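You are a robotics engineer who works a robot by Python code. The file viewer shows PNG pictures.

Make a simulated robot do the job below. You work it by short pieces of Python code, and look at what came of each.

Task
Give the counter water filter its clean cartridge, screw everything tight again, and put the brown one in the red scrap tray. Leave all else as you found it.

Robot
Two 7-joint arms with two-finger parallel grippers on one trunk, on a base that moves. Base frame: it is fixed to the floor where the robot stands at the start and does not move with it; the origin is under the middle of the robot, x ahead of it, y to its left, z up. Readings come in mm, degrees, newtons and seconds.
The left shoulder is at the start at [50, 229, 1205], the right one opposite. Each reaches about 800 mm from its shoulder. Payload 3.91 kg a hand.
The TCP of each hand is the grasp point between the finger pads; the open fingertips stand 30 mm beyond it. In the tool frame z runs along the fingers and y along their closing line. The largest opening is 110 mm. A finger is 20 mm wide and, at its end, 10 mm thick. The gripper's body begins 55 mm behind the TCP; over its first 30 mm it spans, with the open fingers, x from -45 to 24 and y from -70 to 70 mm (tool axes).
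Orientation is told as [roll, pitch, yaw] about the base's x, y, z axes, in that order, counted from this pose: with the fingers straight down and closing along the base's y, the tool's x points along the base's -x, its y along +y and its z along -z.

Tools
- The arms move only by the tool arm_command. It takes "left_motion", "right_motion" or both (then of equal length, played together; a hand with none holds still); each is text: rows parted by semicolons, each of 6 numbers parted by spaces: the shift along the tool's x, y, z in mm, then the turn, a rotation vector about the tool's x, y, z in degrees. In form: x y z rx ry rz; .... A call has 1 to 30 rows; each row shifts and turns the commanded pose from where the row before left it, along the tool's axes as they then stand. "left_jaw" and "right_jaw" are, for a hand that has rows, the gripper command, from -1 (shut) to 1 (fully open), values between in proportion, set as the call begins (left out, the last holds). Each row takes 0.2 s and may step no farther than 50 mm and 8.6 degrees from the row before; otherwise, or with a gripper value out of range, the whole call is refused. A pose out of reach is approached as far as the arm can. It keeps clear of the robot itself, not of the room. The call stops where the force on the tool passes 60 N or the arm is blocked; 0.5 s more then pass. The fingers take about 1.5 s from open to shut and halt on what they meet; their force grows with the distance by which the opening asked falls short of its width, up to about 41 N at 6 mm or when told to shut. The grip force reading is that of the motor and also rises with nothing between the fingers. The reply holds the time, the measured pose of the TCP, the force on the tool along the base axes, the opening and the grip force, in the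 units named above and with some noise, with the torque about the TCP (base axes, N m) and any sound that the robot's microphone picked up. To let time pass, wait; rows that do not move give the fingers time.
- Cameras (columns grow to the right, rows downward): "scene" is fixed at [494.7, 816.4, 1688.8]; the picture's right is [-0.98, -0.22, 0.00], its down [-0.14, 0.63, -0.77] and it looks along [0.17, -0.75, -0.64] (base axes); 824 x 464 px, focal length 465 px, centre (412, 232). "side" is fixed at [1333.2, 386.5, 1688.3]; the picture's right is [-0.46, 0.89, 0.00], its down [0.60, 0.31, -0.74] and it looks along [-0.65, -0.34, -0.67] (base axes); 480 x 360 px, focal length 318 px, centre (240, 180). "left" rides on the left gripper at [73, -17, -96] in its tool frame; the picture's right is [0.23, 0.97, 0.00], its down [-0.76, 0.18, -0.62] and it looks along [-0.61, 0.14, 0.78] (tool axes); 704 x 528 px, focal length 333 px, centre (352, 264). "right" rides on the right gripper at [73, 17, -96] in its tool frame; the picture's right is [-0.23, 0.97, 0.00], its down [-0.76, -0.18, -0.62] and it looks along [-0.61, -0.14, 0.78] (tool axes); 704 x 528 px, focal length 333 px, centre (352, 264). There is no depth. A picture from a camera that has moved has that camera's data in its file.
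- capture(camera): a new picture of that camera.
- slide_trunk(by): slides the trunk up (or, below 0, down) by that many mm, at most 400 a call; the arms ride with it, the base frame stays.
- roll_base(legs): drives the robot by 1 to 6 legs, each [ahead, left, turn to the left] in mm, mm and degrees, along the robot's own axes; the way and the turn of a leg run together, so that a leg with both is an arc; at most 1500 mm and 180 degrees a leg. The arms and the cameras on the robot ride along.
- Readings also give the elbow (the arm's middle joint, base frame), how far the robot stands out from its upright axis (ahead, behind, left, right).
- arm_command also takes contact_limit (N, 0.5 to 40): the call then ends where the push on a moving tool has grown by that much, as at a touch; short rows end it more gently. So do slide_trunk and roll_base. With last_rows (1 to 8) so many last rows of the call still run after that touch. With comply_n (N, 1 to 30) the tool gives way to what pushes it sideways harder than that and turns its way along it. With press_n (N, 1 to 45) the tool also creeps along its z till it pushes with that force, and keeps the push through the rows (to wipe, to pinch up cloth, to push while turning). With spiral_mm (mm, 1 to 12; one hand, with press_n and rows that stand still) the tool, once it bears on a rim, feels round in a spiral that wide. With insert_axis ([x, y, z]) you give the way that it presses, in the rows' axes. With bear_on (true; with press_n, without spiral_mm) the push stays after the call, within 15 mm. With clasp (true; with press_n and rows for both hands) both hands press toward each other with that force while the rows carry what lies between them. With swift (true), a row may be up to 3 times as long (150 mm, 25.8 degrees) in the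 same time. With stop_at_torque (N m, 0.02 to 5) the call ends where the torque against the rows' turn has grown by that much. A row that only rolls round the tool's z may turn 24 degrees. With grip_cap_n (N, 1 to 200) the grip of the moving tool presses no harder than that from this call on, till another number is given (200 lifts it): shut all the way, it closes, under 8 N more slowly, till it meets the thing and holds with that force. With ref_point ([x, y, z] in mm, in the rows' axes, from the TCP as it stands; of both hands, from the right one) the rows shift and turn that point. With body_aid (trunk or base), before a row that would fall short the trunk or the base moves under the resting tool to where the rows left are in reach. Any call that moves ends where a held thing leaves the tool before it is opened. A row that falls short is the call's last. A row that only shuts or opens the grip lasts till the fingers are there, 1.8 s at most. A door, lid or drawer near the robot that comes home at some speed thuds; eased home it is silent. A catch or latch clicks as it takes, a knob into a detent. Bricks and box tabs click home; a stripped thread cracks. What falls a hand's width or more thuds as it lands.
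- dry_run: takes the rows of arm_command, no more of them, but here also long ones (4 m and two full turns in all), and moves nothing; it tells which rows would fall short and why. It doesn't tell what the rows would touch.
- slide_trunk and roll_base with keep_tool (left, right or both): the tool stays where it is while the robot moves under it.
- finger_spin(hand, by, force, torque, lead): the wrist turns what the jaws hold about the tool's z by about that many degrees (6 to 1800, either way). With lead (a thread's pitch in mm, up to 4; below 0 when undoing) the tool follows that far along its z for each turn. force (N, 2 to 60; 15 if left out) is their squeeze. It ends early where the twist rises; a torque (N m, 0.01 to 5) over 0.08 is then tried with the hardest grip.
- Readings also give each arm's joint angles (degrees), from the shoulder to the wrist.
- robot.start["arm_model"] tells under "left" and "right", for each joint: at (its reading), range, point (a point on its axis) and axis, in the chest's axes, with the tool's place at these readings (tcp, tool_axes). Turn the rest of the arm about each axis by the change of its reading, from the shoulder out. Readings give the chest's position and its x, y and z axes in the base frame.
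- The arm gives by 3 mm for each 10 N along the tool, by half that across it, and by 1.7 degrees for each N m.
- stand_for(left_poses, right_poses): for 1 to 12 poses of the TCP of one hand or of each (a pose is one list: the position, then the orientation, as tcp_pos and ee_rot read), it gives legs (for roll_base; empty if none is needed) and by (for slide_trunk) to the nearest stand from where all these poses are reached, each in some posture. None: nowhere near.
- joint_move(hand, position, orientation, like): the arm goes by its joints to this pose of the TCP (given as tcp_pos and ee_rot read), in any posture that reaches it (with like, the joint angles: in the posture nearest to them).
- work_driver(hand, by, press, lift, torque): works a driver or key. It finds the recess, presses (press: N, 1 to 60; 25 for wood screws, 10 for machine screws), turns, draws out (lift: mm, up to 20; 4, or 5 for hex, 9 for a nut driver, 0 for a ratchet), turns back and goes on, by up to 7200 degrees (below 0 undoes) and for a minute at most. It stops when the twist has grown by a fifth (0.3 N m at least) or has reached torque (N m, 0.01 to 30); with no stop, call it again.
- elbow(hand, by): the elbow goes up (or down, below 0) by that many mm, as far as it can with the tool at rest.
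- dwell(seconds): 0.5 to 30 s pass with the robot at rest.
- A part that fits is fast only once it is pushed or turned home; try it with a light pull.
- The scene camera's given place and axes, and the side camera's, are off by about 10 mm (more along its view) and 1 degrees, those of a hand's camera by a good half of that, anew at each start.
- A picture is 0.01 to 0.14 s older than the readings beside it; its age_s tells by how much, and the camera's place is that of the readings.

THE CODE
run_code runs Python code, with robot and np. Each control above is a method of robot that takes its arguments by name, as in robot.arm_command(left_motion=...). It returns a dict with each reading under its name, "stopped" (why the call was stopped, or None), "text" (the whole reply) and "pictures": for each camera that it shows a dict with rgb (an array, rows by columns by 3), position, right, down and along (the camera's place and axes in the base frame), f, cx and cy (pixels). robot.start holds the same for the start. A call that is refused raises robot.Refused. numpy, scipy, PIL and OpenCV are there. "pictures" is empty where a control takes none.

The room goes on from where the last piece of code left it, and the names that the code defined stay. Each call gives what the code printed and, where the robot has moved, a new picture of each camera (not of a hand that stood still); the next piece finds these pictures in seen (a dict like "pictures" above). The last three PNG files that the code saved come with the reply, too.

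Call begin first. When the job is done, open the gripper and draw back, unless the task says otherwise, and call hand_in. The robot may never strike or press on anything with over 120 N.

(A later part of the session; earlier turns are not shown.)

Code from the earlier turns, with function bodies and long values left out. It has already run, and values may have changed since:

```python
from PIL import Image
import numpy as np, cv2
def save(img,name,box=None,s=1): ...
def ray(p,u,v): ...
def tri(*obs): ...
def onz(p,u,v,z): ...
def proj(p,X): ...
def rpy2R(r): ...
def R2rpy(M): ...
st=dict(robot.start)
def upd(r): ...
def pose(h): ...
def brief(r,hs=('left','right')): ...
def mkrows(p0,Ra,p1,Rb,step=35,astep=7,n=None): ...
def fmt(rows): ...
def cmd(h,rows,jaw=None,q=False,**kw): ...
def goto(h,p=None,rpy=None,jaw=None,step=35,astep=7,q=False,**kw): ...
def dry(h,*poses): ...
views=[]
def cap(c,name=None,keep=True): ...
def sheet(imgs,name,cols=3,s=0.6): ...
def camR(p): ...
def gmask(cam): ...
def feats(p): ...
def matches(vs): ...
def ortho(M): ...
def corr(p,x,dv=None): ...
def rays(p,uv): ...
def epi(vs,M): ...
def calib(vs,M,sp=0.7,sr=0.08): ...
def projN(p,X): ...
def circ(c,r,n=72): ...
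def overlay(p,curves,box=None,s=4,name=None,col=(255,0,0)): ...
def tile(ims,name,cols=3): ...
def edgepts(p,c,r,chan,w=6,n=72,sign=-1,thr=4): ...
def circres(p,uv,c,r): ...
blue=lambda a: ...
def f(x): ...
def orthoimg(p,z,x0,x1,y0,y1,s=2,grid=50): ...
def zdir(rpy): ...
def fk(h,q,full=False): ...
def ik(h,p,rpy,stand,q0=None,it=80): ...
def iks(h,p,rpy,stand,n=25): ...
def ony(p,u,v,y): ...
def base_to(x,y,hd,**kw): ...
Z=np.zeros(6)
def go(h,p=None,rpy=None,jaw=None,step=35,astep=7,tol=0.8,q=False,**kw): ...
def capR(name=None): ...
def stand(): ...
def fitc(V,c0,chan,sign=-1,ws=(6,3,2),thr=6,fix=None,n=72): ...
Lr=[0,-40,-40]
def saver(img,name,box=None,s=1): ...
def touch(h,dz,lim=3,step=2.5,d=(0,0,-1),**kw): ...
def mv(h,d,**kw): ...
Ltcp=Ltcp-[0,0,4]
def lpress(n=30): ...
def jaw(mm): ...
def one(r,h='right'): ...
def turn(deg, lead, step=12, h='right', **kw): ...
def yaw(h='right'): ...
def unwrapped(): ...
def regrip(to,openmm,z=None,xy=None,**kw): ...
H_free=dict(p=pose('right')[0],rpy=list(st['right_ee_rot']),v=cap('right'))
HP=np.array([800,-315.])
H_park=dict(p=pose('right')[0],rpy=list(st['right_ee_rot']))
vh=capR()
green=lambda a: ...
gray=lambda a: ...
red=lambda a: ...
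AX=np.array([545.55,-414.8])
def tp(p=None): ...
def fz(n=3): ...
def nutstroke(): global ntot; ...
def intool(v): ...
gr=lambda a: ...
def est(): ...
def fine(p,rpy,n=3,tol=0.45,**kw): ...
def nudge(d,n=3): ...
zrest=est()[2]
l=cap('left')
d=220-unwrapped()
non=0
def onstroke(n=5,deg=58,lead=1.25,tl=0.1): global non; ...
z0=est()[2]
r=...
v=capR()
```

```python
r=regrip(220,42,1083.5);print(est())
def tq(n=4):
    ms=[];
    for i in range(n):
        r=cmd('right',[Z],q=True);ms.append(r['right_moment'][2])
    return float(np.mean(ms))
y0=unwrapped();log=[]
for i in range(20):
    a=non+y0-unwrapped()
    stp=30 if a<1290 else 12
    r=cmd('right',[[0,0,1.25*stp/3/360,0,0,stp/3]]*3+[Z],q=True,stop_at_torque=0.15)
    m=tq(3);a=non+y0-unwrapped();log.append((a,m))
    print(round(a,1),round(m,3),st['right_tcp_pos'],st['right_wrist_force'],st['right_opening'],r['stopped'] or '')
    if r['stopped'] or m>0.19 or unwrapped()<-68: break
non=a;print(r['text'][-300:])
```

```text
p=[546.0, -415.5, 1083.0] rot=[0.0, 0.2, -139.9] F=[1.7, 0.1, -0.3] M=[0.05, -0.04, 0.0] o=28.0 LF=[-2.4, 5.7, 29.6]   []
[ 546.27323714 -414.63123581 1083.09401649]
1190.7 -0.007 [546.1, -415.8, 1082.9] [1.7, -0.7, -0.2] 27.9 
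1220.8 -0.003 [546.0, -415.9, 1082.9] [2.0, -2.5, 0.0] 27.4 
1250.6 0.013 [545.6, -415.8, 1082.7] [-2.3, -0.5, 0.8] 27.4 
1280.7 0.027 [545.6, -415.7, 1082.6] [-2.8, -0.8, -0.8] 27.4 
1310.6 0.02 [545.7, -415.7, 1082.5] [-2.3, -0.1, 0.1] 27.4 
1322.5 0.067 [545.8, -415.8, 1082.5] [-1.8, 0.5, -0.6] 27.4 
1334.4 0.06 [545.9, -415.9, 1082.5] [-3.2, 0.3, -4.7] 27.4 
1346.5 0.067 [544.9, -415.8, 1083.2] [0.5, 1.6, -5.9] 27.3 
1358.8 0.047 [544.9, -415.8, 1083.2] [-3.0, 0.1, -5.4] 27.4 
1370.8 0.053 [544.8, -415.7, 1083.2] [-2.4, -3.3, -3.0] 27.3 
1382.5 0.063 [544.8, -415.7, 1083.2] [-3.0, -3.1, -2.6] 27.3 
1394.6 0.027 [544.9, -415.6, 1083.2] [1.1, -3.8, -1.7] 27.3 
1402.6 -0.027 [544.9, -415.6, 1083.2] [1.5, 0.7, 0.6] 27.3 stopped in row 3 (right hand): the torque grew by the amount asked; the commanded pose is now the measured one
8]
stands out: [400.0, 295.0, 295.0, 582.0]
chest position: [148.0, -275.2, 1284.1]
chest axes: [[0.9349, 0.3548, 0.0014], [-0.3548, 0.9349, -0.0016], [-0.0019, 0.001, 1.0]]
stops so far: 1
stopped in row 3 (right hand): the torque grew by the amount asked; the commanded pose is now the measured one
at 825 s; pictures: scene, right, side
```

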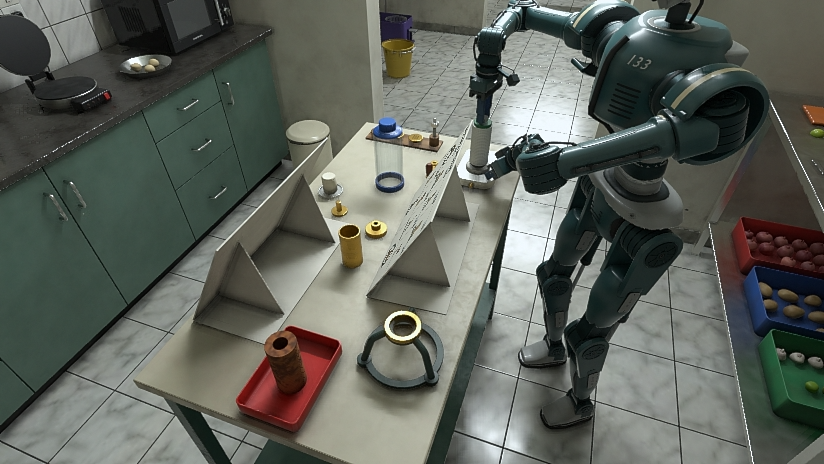

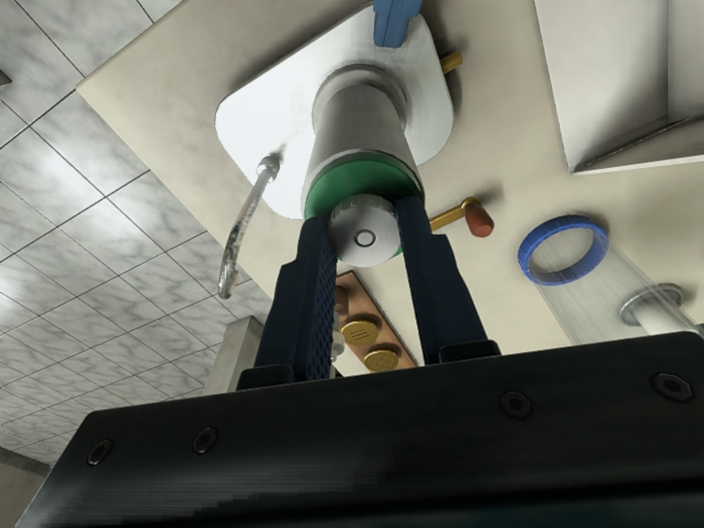

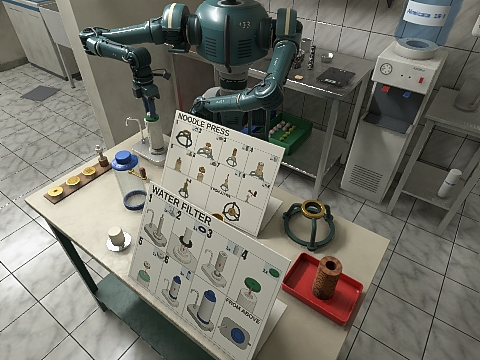

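```python
print(st['left_wrist_force'],st.get('left_still pressing with'))
r=regrip(110,42,1082.5,grip_cap_n=200);print(est())
y0=unwrapped();ms=[]
for i in range(25):
    r=cmd('right',[[0,0,0.01,0,0,3]],q=True);a=non+y0-unwrapped();ms.append(r['right_moment'][2])
    print(round(a,1),r['right_moment'],r['right_wrist_force'],r['right_opening'],r['stopped'] or '',[l for l in r['text'].split('\n') if 'sound' in l or 'hear' in l])
    if r['stopped'] or ms[-1]>0.3 or (len(ms)>2 and np.mean(ms[-3:])>0.215): break
non=a
```

```text
[-3.4, 4.3, 29.6] 30
p=[545.0, -413.7, 1082.9] rot=[0.2, 0.2, 110.6] F=[-1.3, -0.6, 0.2] M=[-0.03, 0.15, 0.06] o=27.2 LF=[-0.9, 6.2, 29.4]   []
[ 545.49212835 -413.9430264  1082.43281595]
1405.1 [0.06, 0.23, 0.17] [-1.4, -1.3, -1.1] 27.2  []
1408.7 [0.0, 0.01, 0.2] [-3.7, -1.1, 0.3] 27.2  []
1411.3 [0.0, 0.0, 0.21] [-2.5, -1.6, 0.6] 27.2  []
1414.6 [0.02, 0.02, 0.19] [-5.3, -1.8, 0.1] 27.1  []
1417.4 [0.03, -0.03, 0.18] [-4.5, -1.1, -0.3] 27.1  []
1420.3 [0.01, 0.0, 0.21] [-1.3, -1.0, 0.0] 27.1  []
1423.6 [0.02, 0.03, 0.21] [-3.3, -1.1, 0.0] 27.1  []
1426.3 [0.01, 0.04, 0.24] [-2.9, -0.6, -0.8] 27.1  []
at 836 s; pictures: scene, right, side
```

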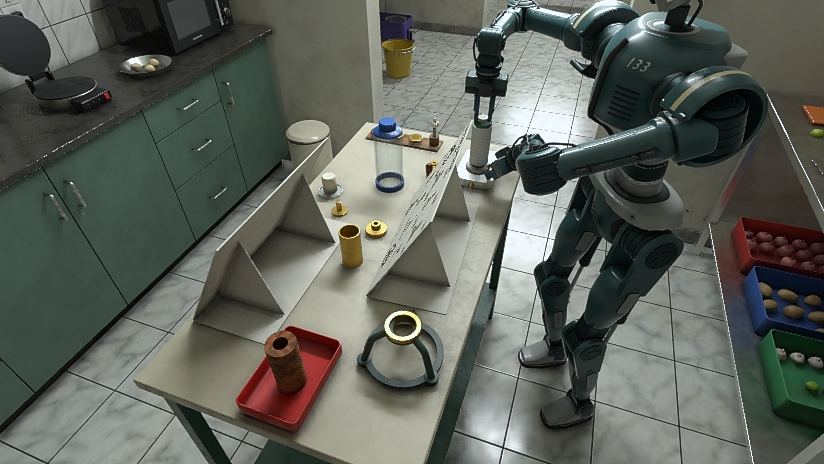

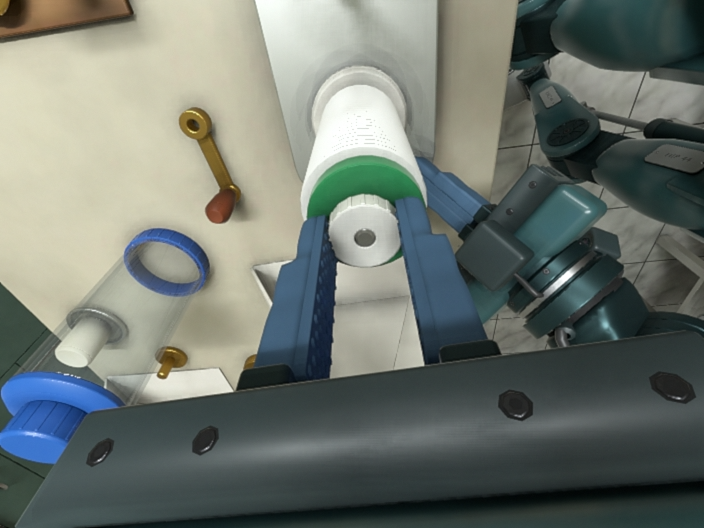

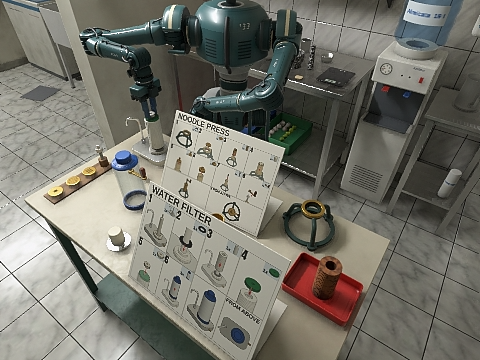

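```python
y0=unwrapped();ms=[]
for i in range(9):
    r=cmd('right',[[0,0,0.01,0,0,3]],q=True);a=non+y0-unwrapped();ms.append(r['right_moment'][2])
    print(round(a,1),r['right_moment'],r['right_wrist_force'],r['right_opening'],r['stopped'] or '',[k for k in r if k not in robot.start and 'joints allow' not in k])
    if r['stopped'] or ms[-1]>0.33: break
non=a
```

```text
1429.2 [-0.16, -0.22, 0.24] [-3.3, 0.1, 0.0] 27.1  ['left_still pressing with', 'stops so far']
1432.4 [-0.26, -0.1, 0.24] [-4.1, -0.2, -0.4] 26.8  ['left_still pressing with', 'stops so far']
1435.1 [-0.19, 0.04, 0.26] [-2.7, 0.2, 0.8] 26.8  ['left_still pressing with', 'stops so far']
1438.6 [-0.02, 0.1, 0.19] [-2.7, -1.0, 0.1] 26.8  ['left_still pressing with', 'stops so far']
1441.0 [-0.22, -0.03, 0.24] [-2.6, -0.5, 0.1] 26.8  ['left_still pressing with', 'stops so far']
1444.2 [-0.2, -0.04, 0.29] [-2.2, -0.4, 0.4] 26.8  ['left_still pressing with', 'stops so far']
1447.4 [-0.2, -0.02, 0.24] [-2.9, 0.2, -0.3] 26.8  ['left_still pressing with', 'stops so far']
1450.0 [-0.19, -0.07, 0.27] [-3.0, 0.9, -0.4] 26.8  ['left_still pressing with', 'stops so far']
1453.4 [-0.27, -0.05, 0.27] [-2.8, 0.5, -0.1] 26.8  ['left_still pressing with', 'stops so far']
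at 840 s; pictures: scene, right, side
```

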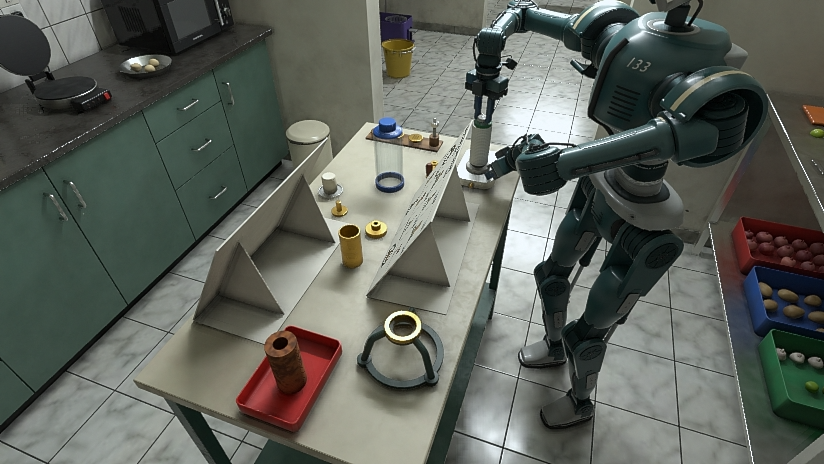

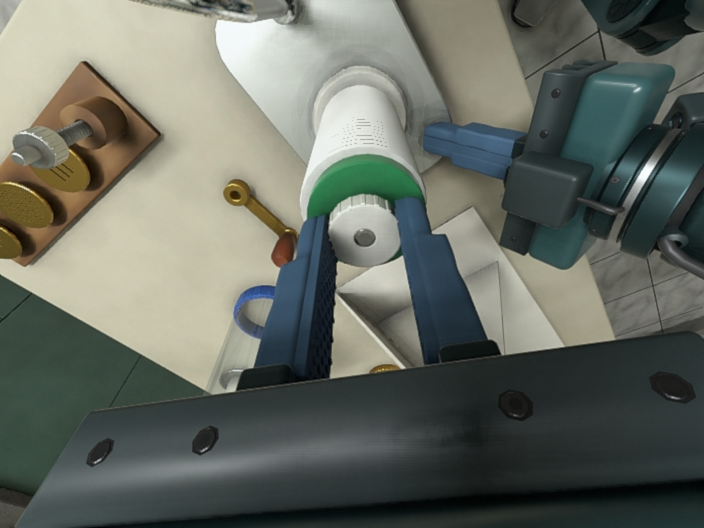

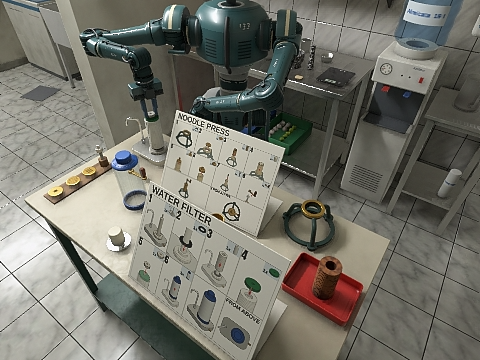

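```python
y0=unwrapped();ms=[]
for s_ in (1,1,1,1,3,3,3):
    r=cmd('right',[[0,0,0,0,0,-s_]],q=True);ms.append(r['right_moment'][2]);print(round(non+y0-unwrapped(),1),ms[-1])
for i in range(6):
    r=cmd('right',[[0,0,0.0,0,0,3]],q=True);a=non+y0-unwrapped();print(round(a,1),r['right_moment'][2])
    if r['right_moment'][2]>0.34: break
non=a
```

```text
1453.3 -0.1
1452.5 -0.22
1451.4 -0.16
1450.4 -0.27
1447.6 -0.23
1444.6 -0.22
1441.7 -0.22
1443.7 0.23
1446.2 0.26
1449.6 0.25
1452.3 0.28
1455.5 0.25
1458.2 0.3
at 847 s; pictures: scene, right, side
```

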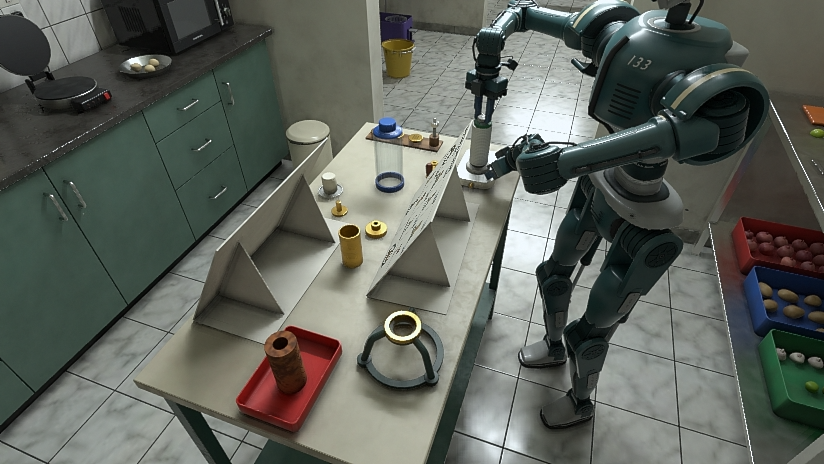

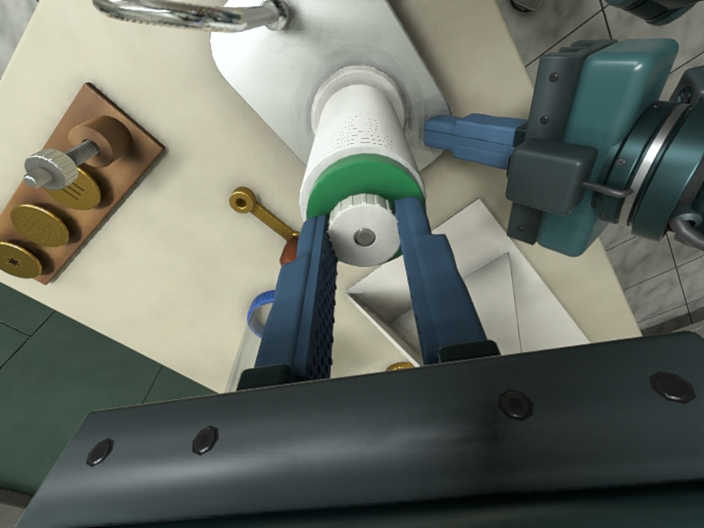

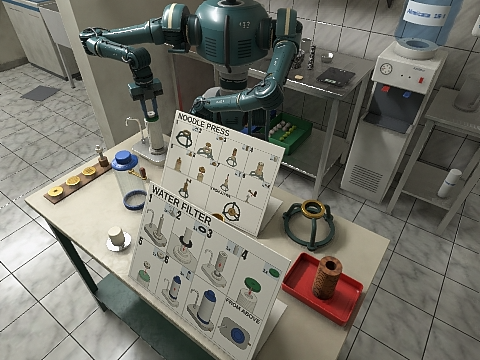

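```python
r=cmd('right',[Z],jaw=jaw(50),q=True)
r=go('right',[*AX,1112],None,step=6,contact_limit=4,tol=2);V=[capR()]
r=go('right',[*AX,1120],[0,0,-30],jaw=jaw(70),tol=2,q=True);V.append(capR())
r=go('right',[495,-420,1120],[0,0,10],tol=2,q=True);V.append(capR())
nut2=fitc(V,[*AX,1063.5,15],red,thr=10,ws=(3,2,2));disc2=fitc(V,[*AX,1049.3,26],gr,thr=4,ws=(3,2,2))
tile([overlay(v,[circ(nut2[:3],nut2[3]),circ(disc2[:3],disc2[3])],s=4) for v in V],'a.png',3)
r=go('right',[640,-410,1170],[0,0,0],step=25,tol=3,q=True)
r=go('right',[*HP,1150],[0,0,0],step=20,tol=1.5);v=capR()
hc=fitc([v],[800.5,-315.3,1047.6,41.1],blue,fix=[2,3]);fitc([vh],[800.5,-315.3,1047.6,41.1],blue,fix=[2,3]);print(H_park,r['left_wrist_force'])
```

```text
t=849.7 stopped=None
  right: p=[545.5, -415.2, 1111.6] rot=[-0.1, 0.1, 54.5] F=[0.3, -0.2, 1.1] M=[0.0, 0.01, 0.01] open=49.8 gf=0.0
fit [ 544.36 -415.28 1063.83   14.77] med 0.24 [22, 70, 67]
fit [ 546.65 -414.92 1047.83   25.94] med 0.19 [68, 21, 57]
t=861.7 stopped=None
  right: p=[800.1, -315.3, 1149.3] rot=[-0.2, 0.0, 0.3] F=[-0.2, -0.4, -1.5] M=[-0.03, 0.02, 0.0] open=69.7 gf=0.1
fit [ 801.45 -313.81 1047.6    41.1 ] med 0.15 [72]
fit [ 801.65 -315.04 1047.6    41.1 ] med 0.06 [72]
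{'p': array([ 800.5, -315.1, 1087.1]), 'rpy': [0.2, -0.1, 0.3]} [-2.2, 6.1, 29.1]
at 862 s; pictures: scene, right, side, a.png
```

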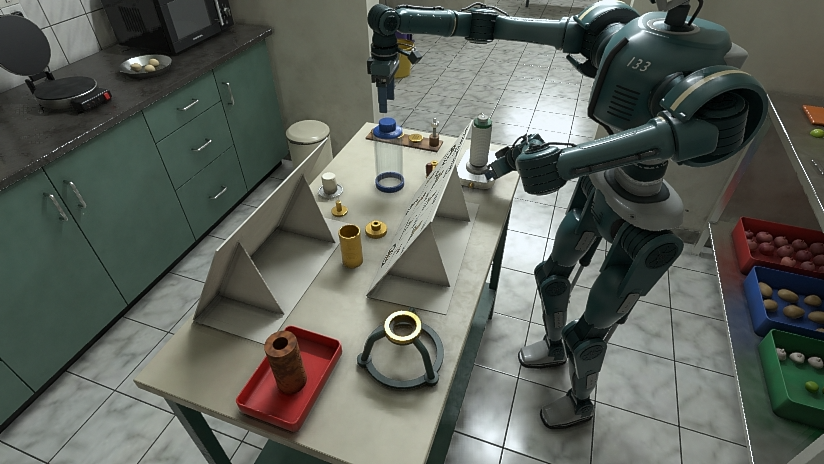

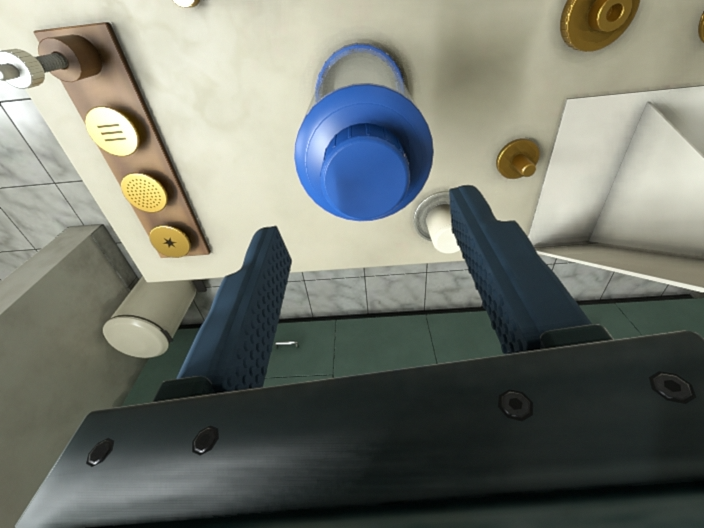

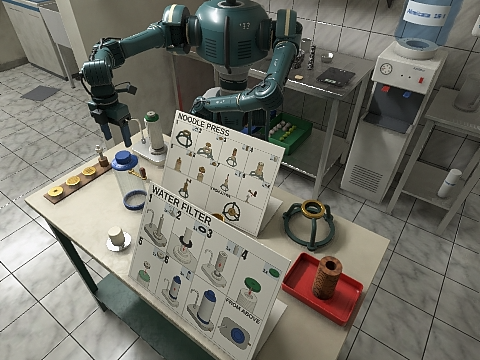

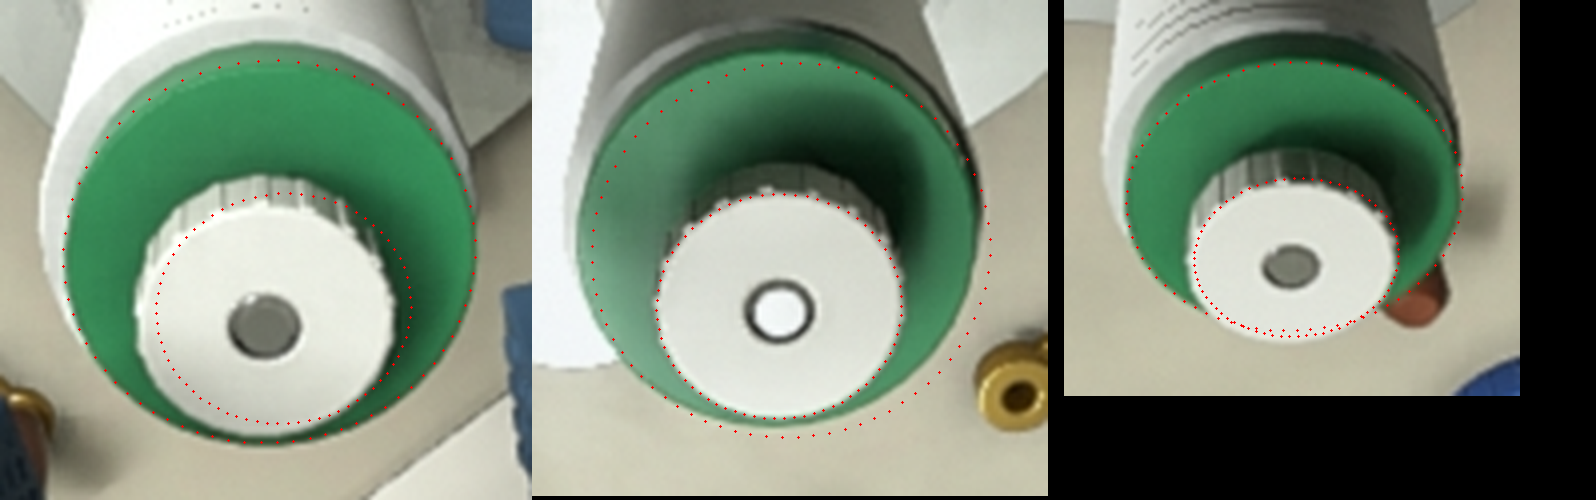

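```python
r=go('right',[800.8,-314.9,1087.3],[0,0,0],step=6,tol=0.7,contact_limit=4);print(est())
r=cmd('right',[Z],jaw=-1,q=True,grip_cap_n=200);r=cmd('right',[Z]*3,q=True);one(r)
if 44<r['right_opening']<50:
    r=go('right',[*HP,1120],[0,0,0],step=6,tol=3)
    r=go('right',[*HP,1190],[0,0,0],step=15,tol=3,q=True)
    r=go('right',[700,-415,1322],[0,0,0],step=20,tol=3);v=capR()
    ims=[]
    for w in (H_free['v'],v):
        o=fitc([intool(w)],[0,0,-39.5,41.1],blue,fix=[2,3],ws=(4,2))
        o2=fitc([intool(w)],[0,0,-214,43],blue,fix=[2,3],ws=(3,2))
        ims.append(overlay(intool(w),[circ(o[:3],o[3]),circ(o2[:3],o2[3])],box=(260,35,470,300),s=4))
    tile(ims,'a.png',2)
```

```text
t=864.7 stopped=None
  right: p=[801.2, -315.2, 1087.6] rot=[-0.2, 0.0, 0.2] F=[-0.2, 0.6, 0.8] M=[0.03, 0.01, -0.01] open=69.7 gf=0.0
[ 800.91699792 -315.95483937 1087.40818448]
p=[800.0, -316.1, 1088.9] rot=[0.1, 0.4, -0.2] F=[-0.6, 0.5, 1.1] M=[0.05, 0.06, -0.02] o=46.9 LF=[-1.5, 5.3, 29.0]   []
t=870.0 stopped=None
  right: p=[798.5, -314.5, 1119.9] rot=[0.2, 0.0, 0.1] F=[-0.2, 0.0, -2.4] M=[-0.01, 0.04, 0.01] open=46.9 gf=40.6
t=874.4 stopped=None
  right: p=[700.6, -414.0, 1321.7] rot=[0.0, -0.1, 0.1] F=[0.1, 0.0, -2.8] M=[0.02, 0.0, 0.01] open=46.9 gf=40.3
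fit [  1.54  -0.36 -39.5   41.1 ] med 0.13 [36]
fit [ 7.00e-02 -6.70e-01 -2.14e+02  4.30e+01] med 0.33 [31]
fit [  1.66  -0.53 -39.5   41.1 ] med 0.26 [43]
fit [ 1.67e+00  1.50e-01 -2.14e+02  4.30e+01] med 0.27 [37]
at 874 s; pictures: scene, right, side, a.png
```

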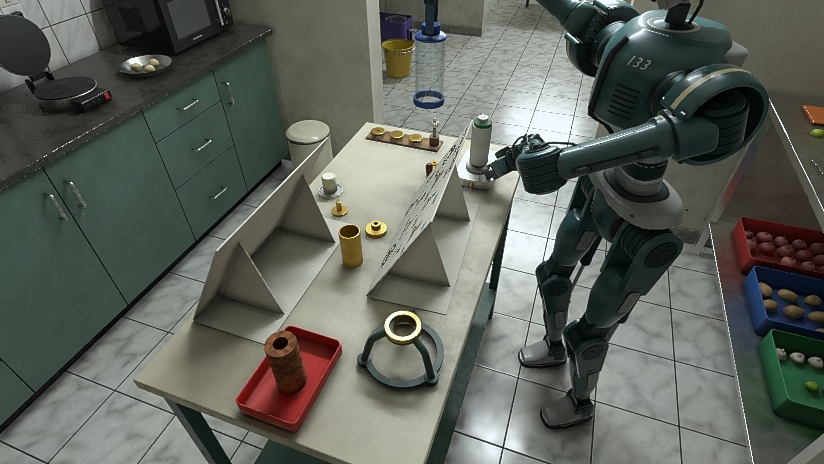

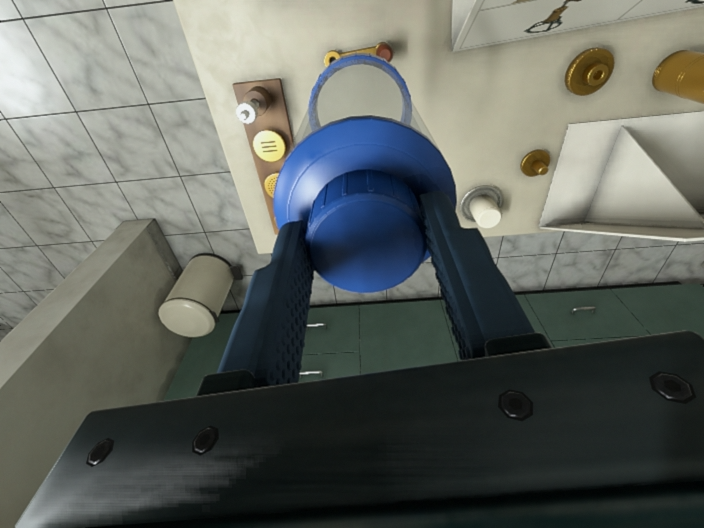

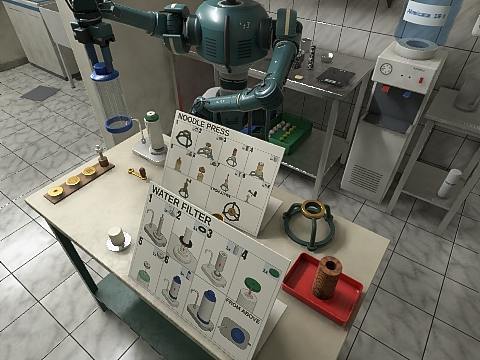

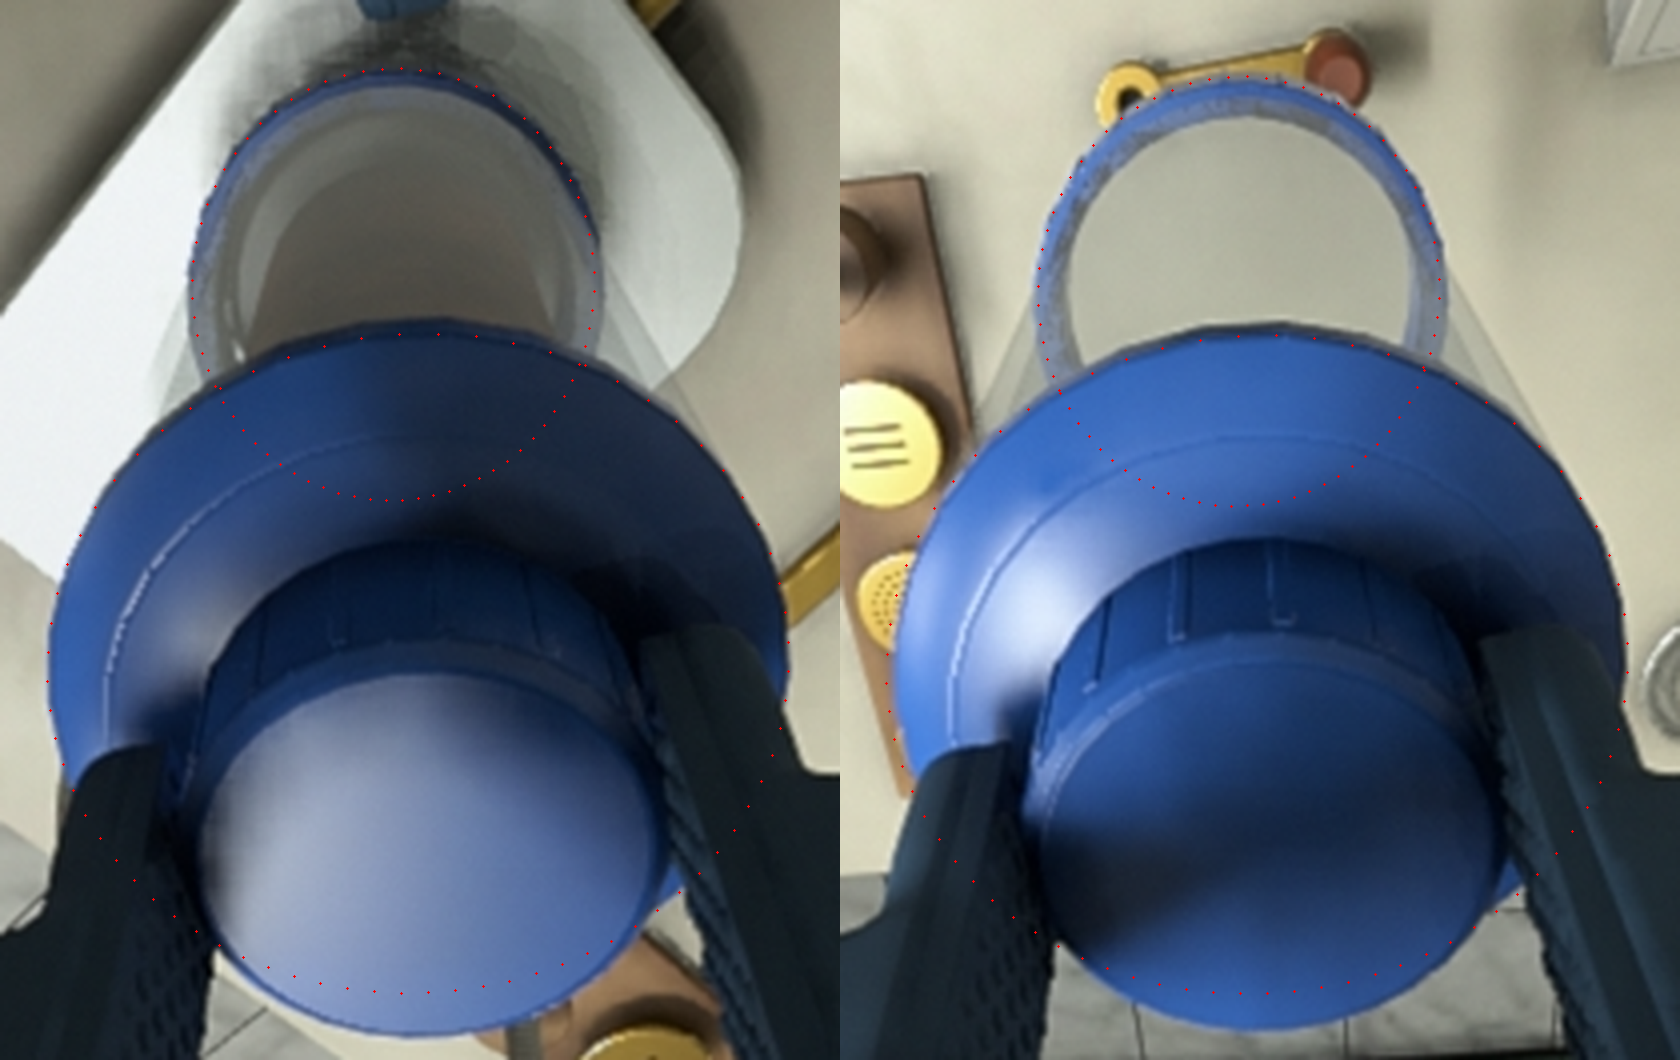

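```python
T=AX+[-1.2,0.0]
r=go('right',[*T,1322],[0,0,0],step=20,tol=1.5)
r=go('right',[*T,1240],[0,0,0],step=6,tol=1.5,contact_limit=3.5)
if not r['stopped']: r=go('right',[*T,1136],[0,0,0],step=7,tol=1.0,contact_limit=3.5)
if not r['stopped']: fine([*T,1135],[0,0,0])
l=cap('left');v=capR()
tile([saver(w['rgb'],None,(200,190,400,290),5) for w in(l,views[[i for i,w in enumerate(views) if w['cam']=='left'][4]])],'a.png',1)
tile([np.array(Image.fromarray(w['rgb']).crop((290,30,430,140)).resize((980,770),Image.LANCZOS)) for w in(v,)],'b.png',1)
print(r['left_wrist_force'])
```

```text
t=878.0 stopped=None
  right: p=[545.5, -415.3, 1322.5] rot=[-0.1, 0.0, -0.2] F=[0.0, -0.7, -3.2] M=[0.01, 0.0, -0.01] open=46.9 gf=41.4
t=883.8 stopped=None
  right: p=[544.7, -414.4, 1239.2] rot=[0.1, -0.1, 0.2] F=[-0.5, 0.1, -3.0] M=[-0.04, -0.01, 0.01] open=46.8 gf=40.9
t=890.2 stopped=None
  right: p=[544.6, -415.8, 1135.4] rot=[0.1, -0.5, -0.2] F=[-0.3, -0.3, -2.9] M=[0.0, 0.02, -0.01] open=46.8 gf=40.8
fine [ 544.97 -413.52 1135.26] [-0.3, 0.2, 0.0]
[-2.3, 4.6, 28.6]
at 892 s; pictures: scene, right, side, a.png, b.png
```

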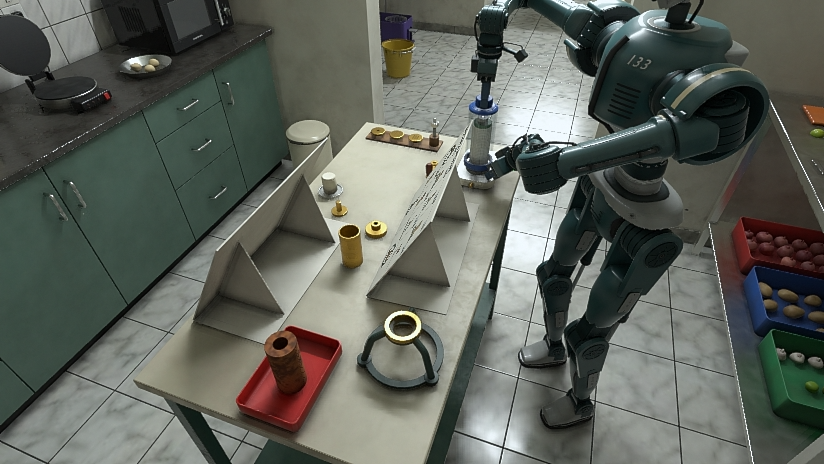

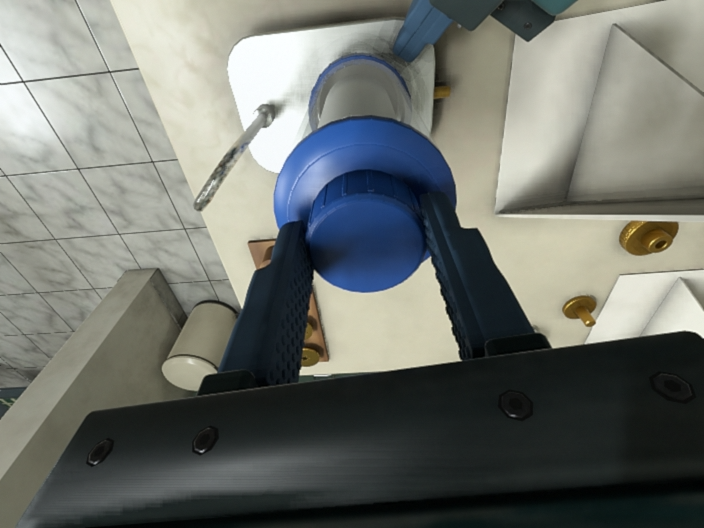

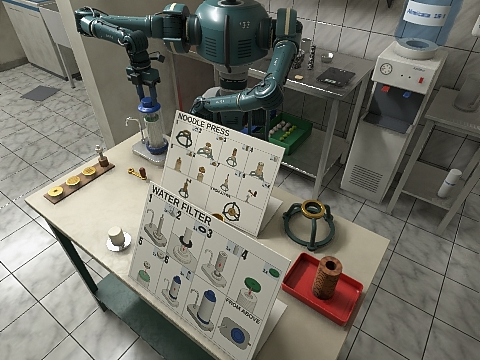

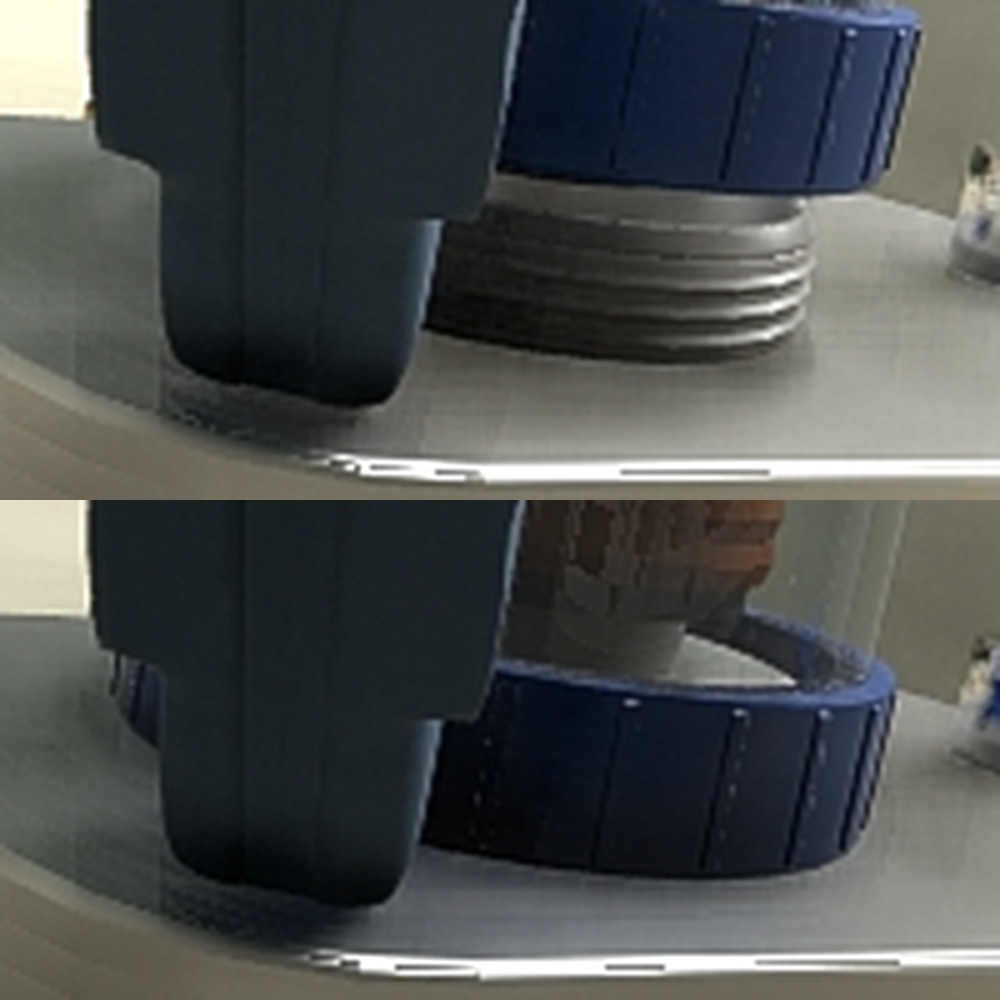

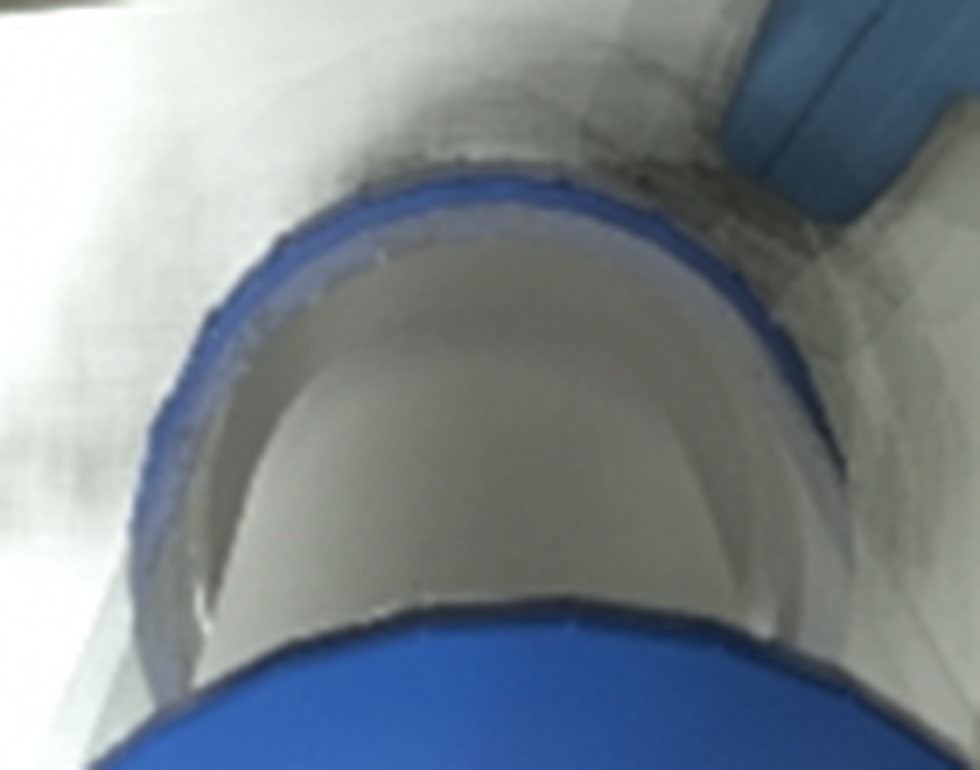

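```python
for i in range(16):
    r=nudge([0,0,-1.2])
    if r['right_mean force'][2]>1.5 or np.hypot(*r['right_mean force'][:2])>5: break
print(est());l=cap('left');saver(l['rgb'],'a.png',(200,190,400,290),5);
```

```text
[544.6, -415.0, 1133.9] meanF [-0.27, -0.11, -2.96] M [0.02, 0.01, -0.01] 
[546.4, -414.5, 1132.2] meanF [-0.18, 0.39, -2.68] M [0.01, -0.02, -0.02] 
[545.2, -414.6, 1131.8] meanF [0.44, 0.42, -2.85] M [0.01, 0.03, -0.01] 
[545.3, -414.6, 1131.9] meanF [-0.18, 0.12, -2.86] M [0.0, -0.01, -0.02] 
[545.2, -414.4, 1129.9] meanF [0.25, 0.17, -3.03] M [0.01, 0.0, 0.02] 
[545.2, -414.3, 1129.2] meanF [0.13, -0.17, -2.59] M [-0.02, 0.04, 0.0] 
[544.7, -414.9, 1127.7] meanF [-0.34, -0.66, -2.96] M [-0.1, 0.02, 0.0] 
[542.9, -415.3, 1125.3] meanF [-1.18, -3.05, -3.1] M [-0.05, -0.01, -0.02] 
[542.9, -415.3, 1125.3] meanF [-1.44, -3.98, 0.08] M [-0.05, 0.02, 0.0] 
[542.9, -415.3, 1125.3] meanF [-1.25, -4.44, 4.56] M [-0.12, 0.1, 0.06] 
[ 543.49821539 -415.28177803 1125.3662521 ]
at 901 s; pictures: scene, right, side, a.png
```

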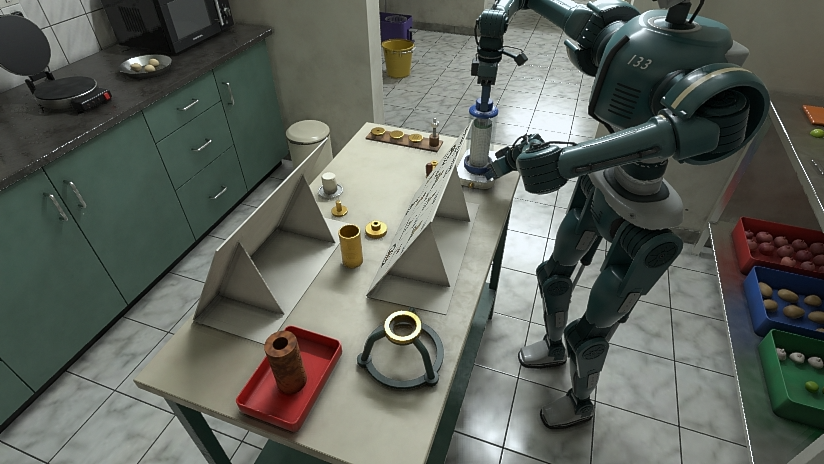

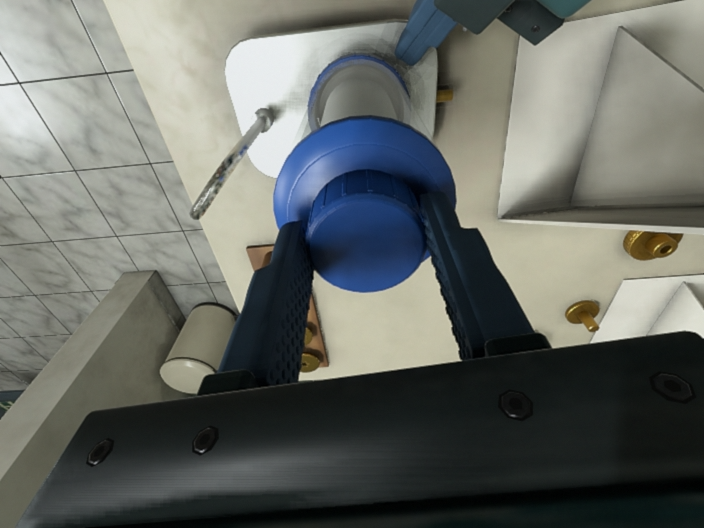

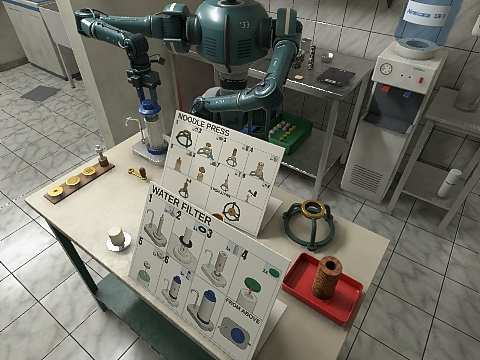

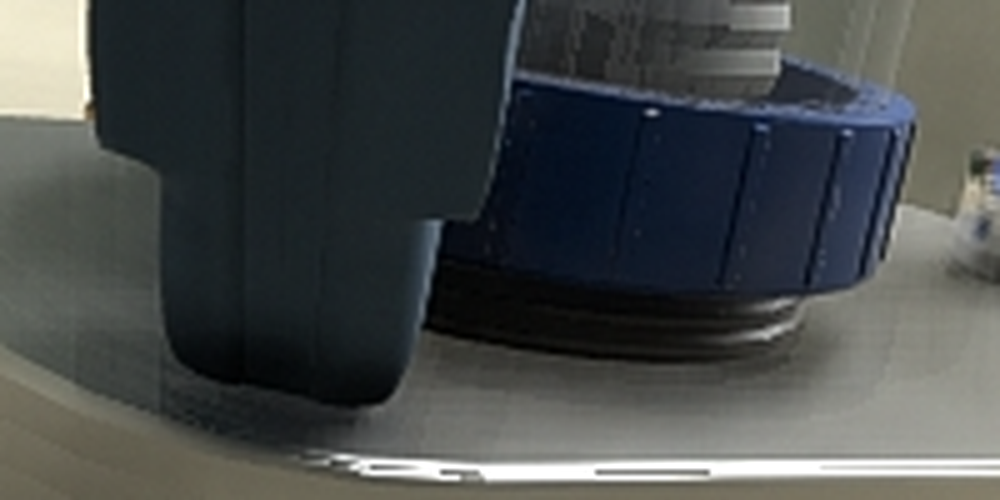

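```python
r=nudge([-0.3,-0.6,0.5])
y0=unwrapped()
for i in range(3):
    r=turn(-24,3,step=6,stop_at_torque=0.15)
    if r['stopped']: break
hon=y0-unwrapped();print(hon)
z0=est()[2];r=nudge([0,0,1.5]);r=nudge([0,0,1.5]);r=nudge([0,0,1.0]);print(est()[2]-z0);r=nudge([0,0,-2.7])
l=cap('left');saver(l['rgb'],'a.png',(200,190,400,290),5);
```

```text
[543.0, -415.3, 1125.3] meanF [-1.63, -1.6, 2.37] M [-0.12, 0.06, 0.0] 
p=[543.1, -414.8, 1125.1] rot=[-0.1, 0.2, -24.0] F=[-1.7, -1.2, 2.7] M=[0.05, 0.12, 0.05] o=46.8 LF=[-0.9, 5.1, 29.6]   []
p=[545.1, -414.4, 1126.0] rot=[-0.1, 0.2, -48.2] F=[-0.2, -0.8, 2.5] M=[0.02, 0.12, 0.09] o=46.8 LF=[-2.4, 4.5, 30.0]   []
p=[545.6, -414.2, 1125.8] rot=[0.0, 0.2, -72.0] F=[0.1, 2.3, 1.9] M=[-0.03, 0.11, 0.08] o=46.8 LF=[-2.4, 4.8, 28.9]   []
72.0
[545.6, -414.2, 1125.8] meanF [0.34, 3.17, 0.04] M [-0.03, 0.04, 0.03] 
[545.6, -414.2, 1125.9] meanF [0.19, 3.48, -4.42] M [0.02, 0.0, 0.06] 
[545.5, -414.2, 1125.9] meanF [2.63, 4.27, -7.51] M [0.05, 0.04, 0.03] 
0.08972615527181915
[545.5, -414.2, 1125.8] meanF [2.68, 3.48, 0.35] M [0.0, 0.08, 0.0]
at 909 s; pictures: scene, right, side, a.png
```

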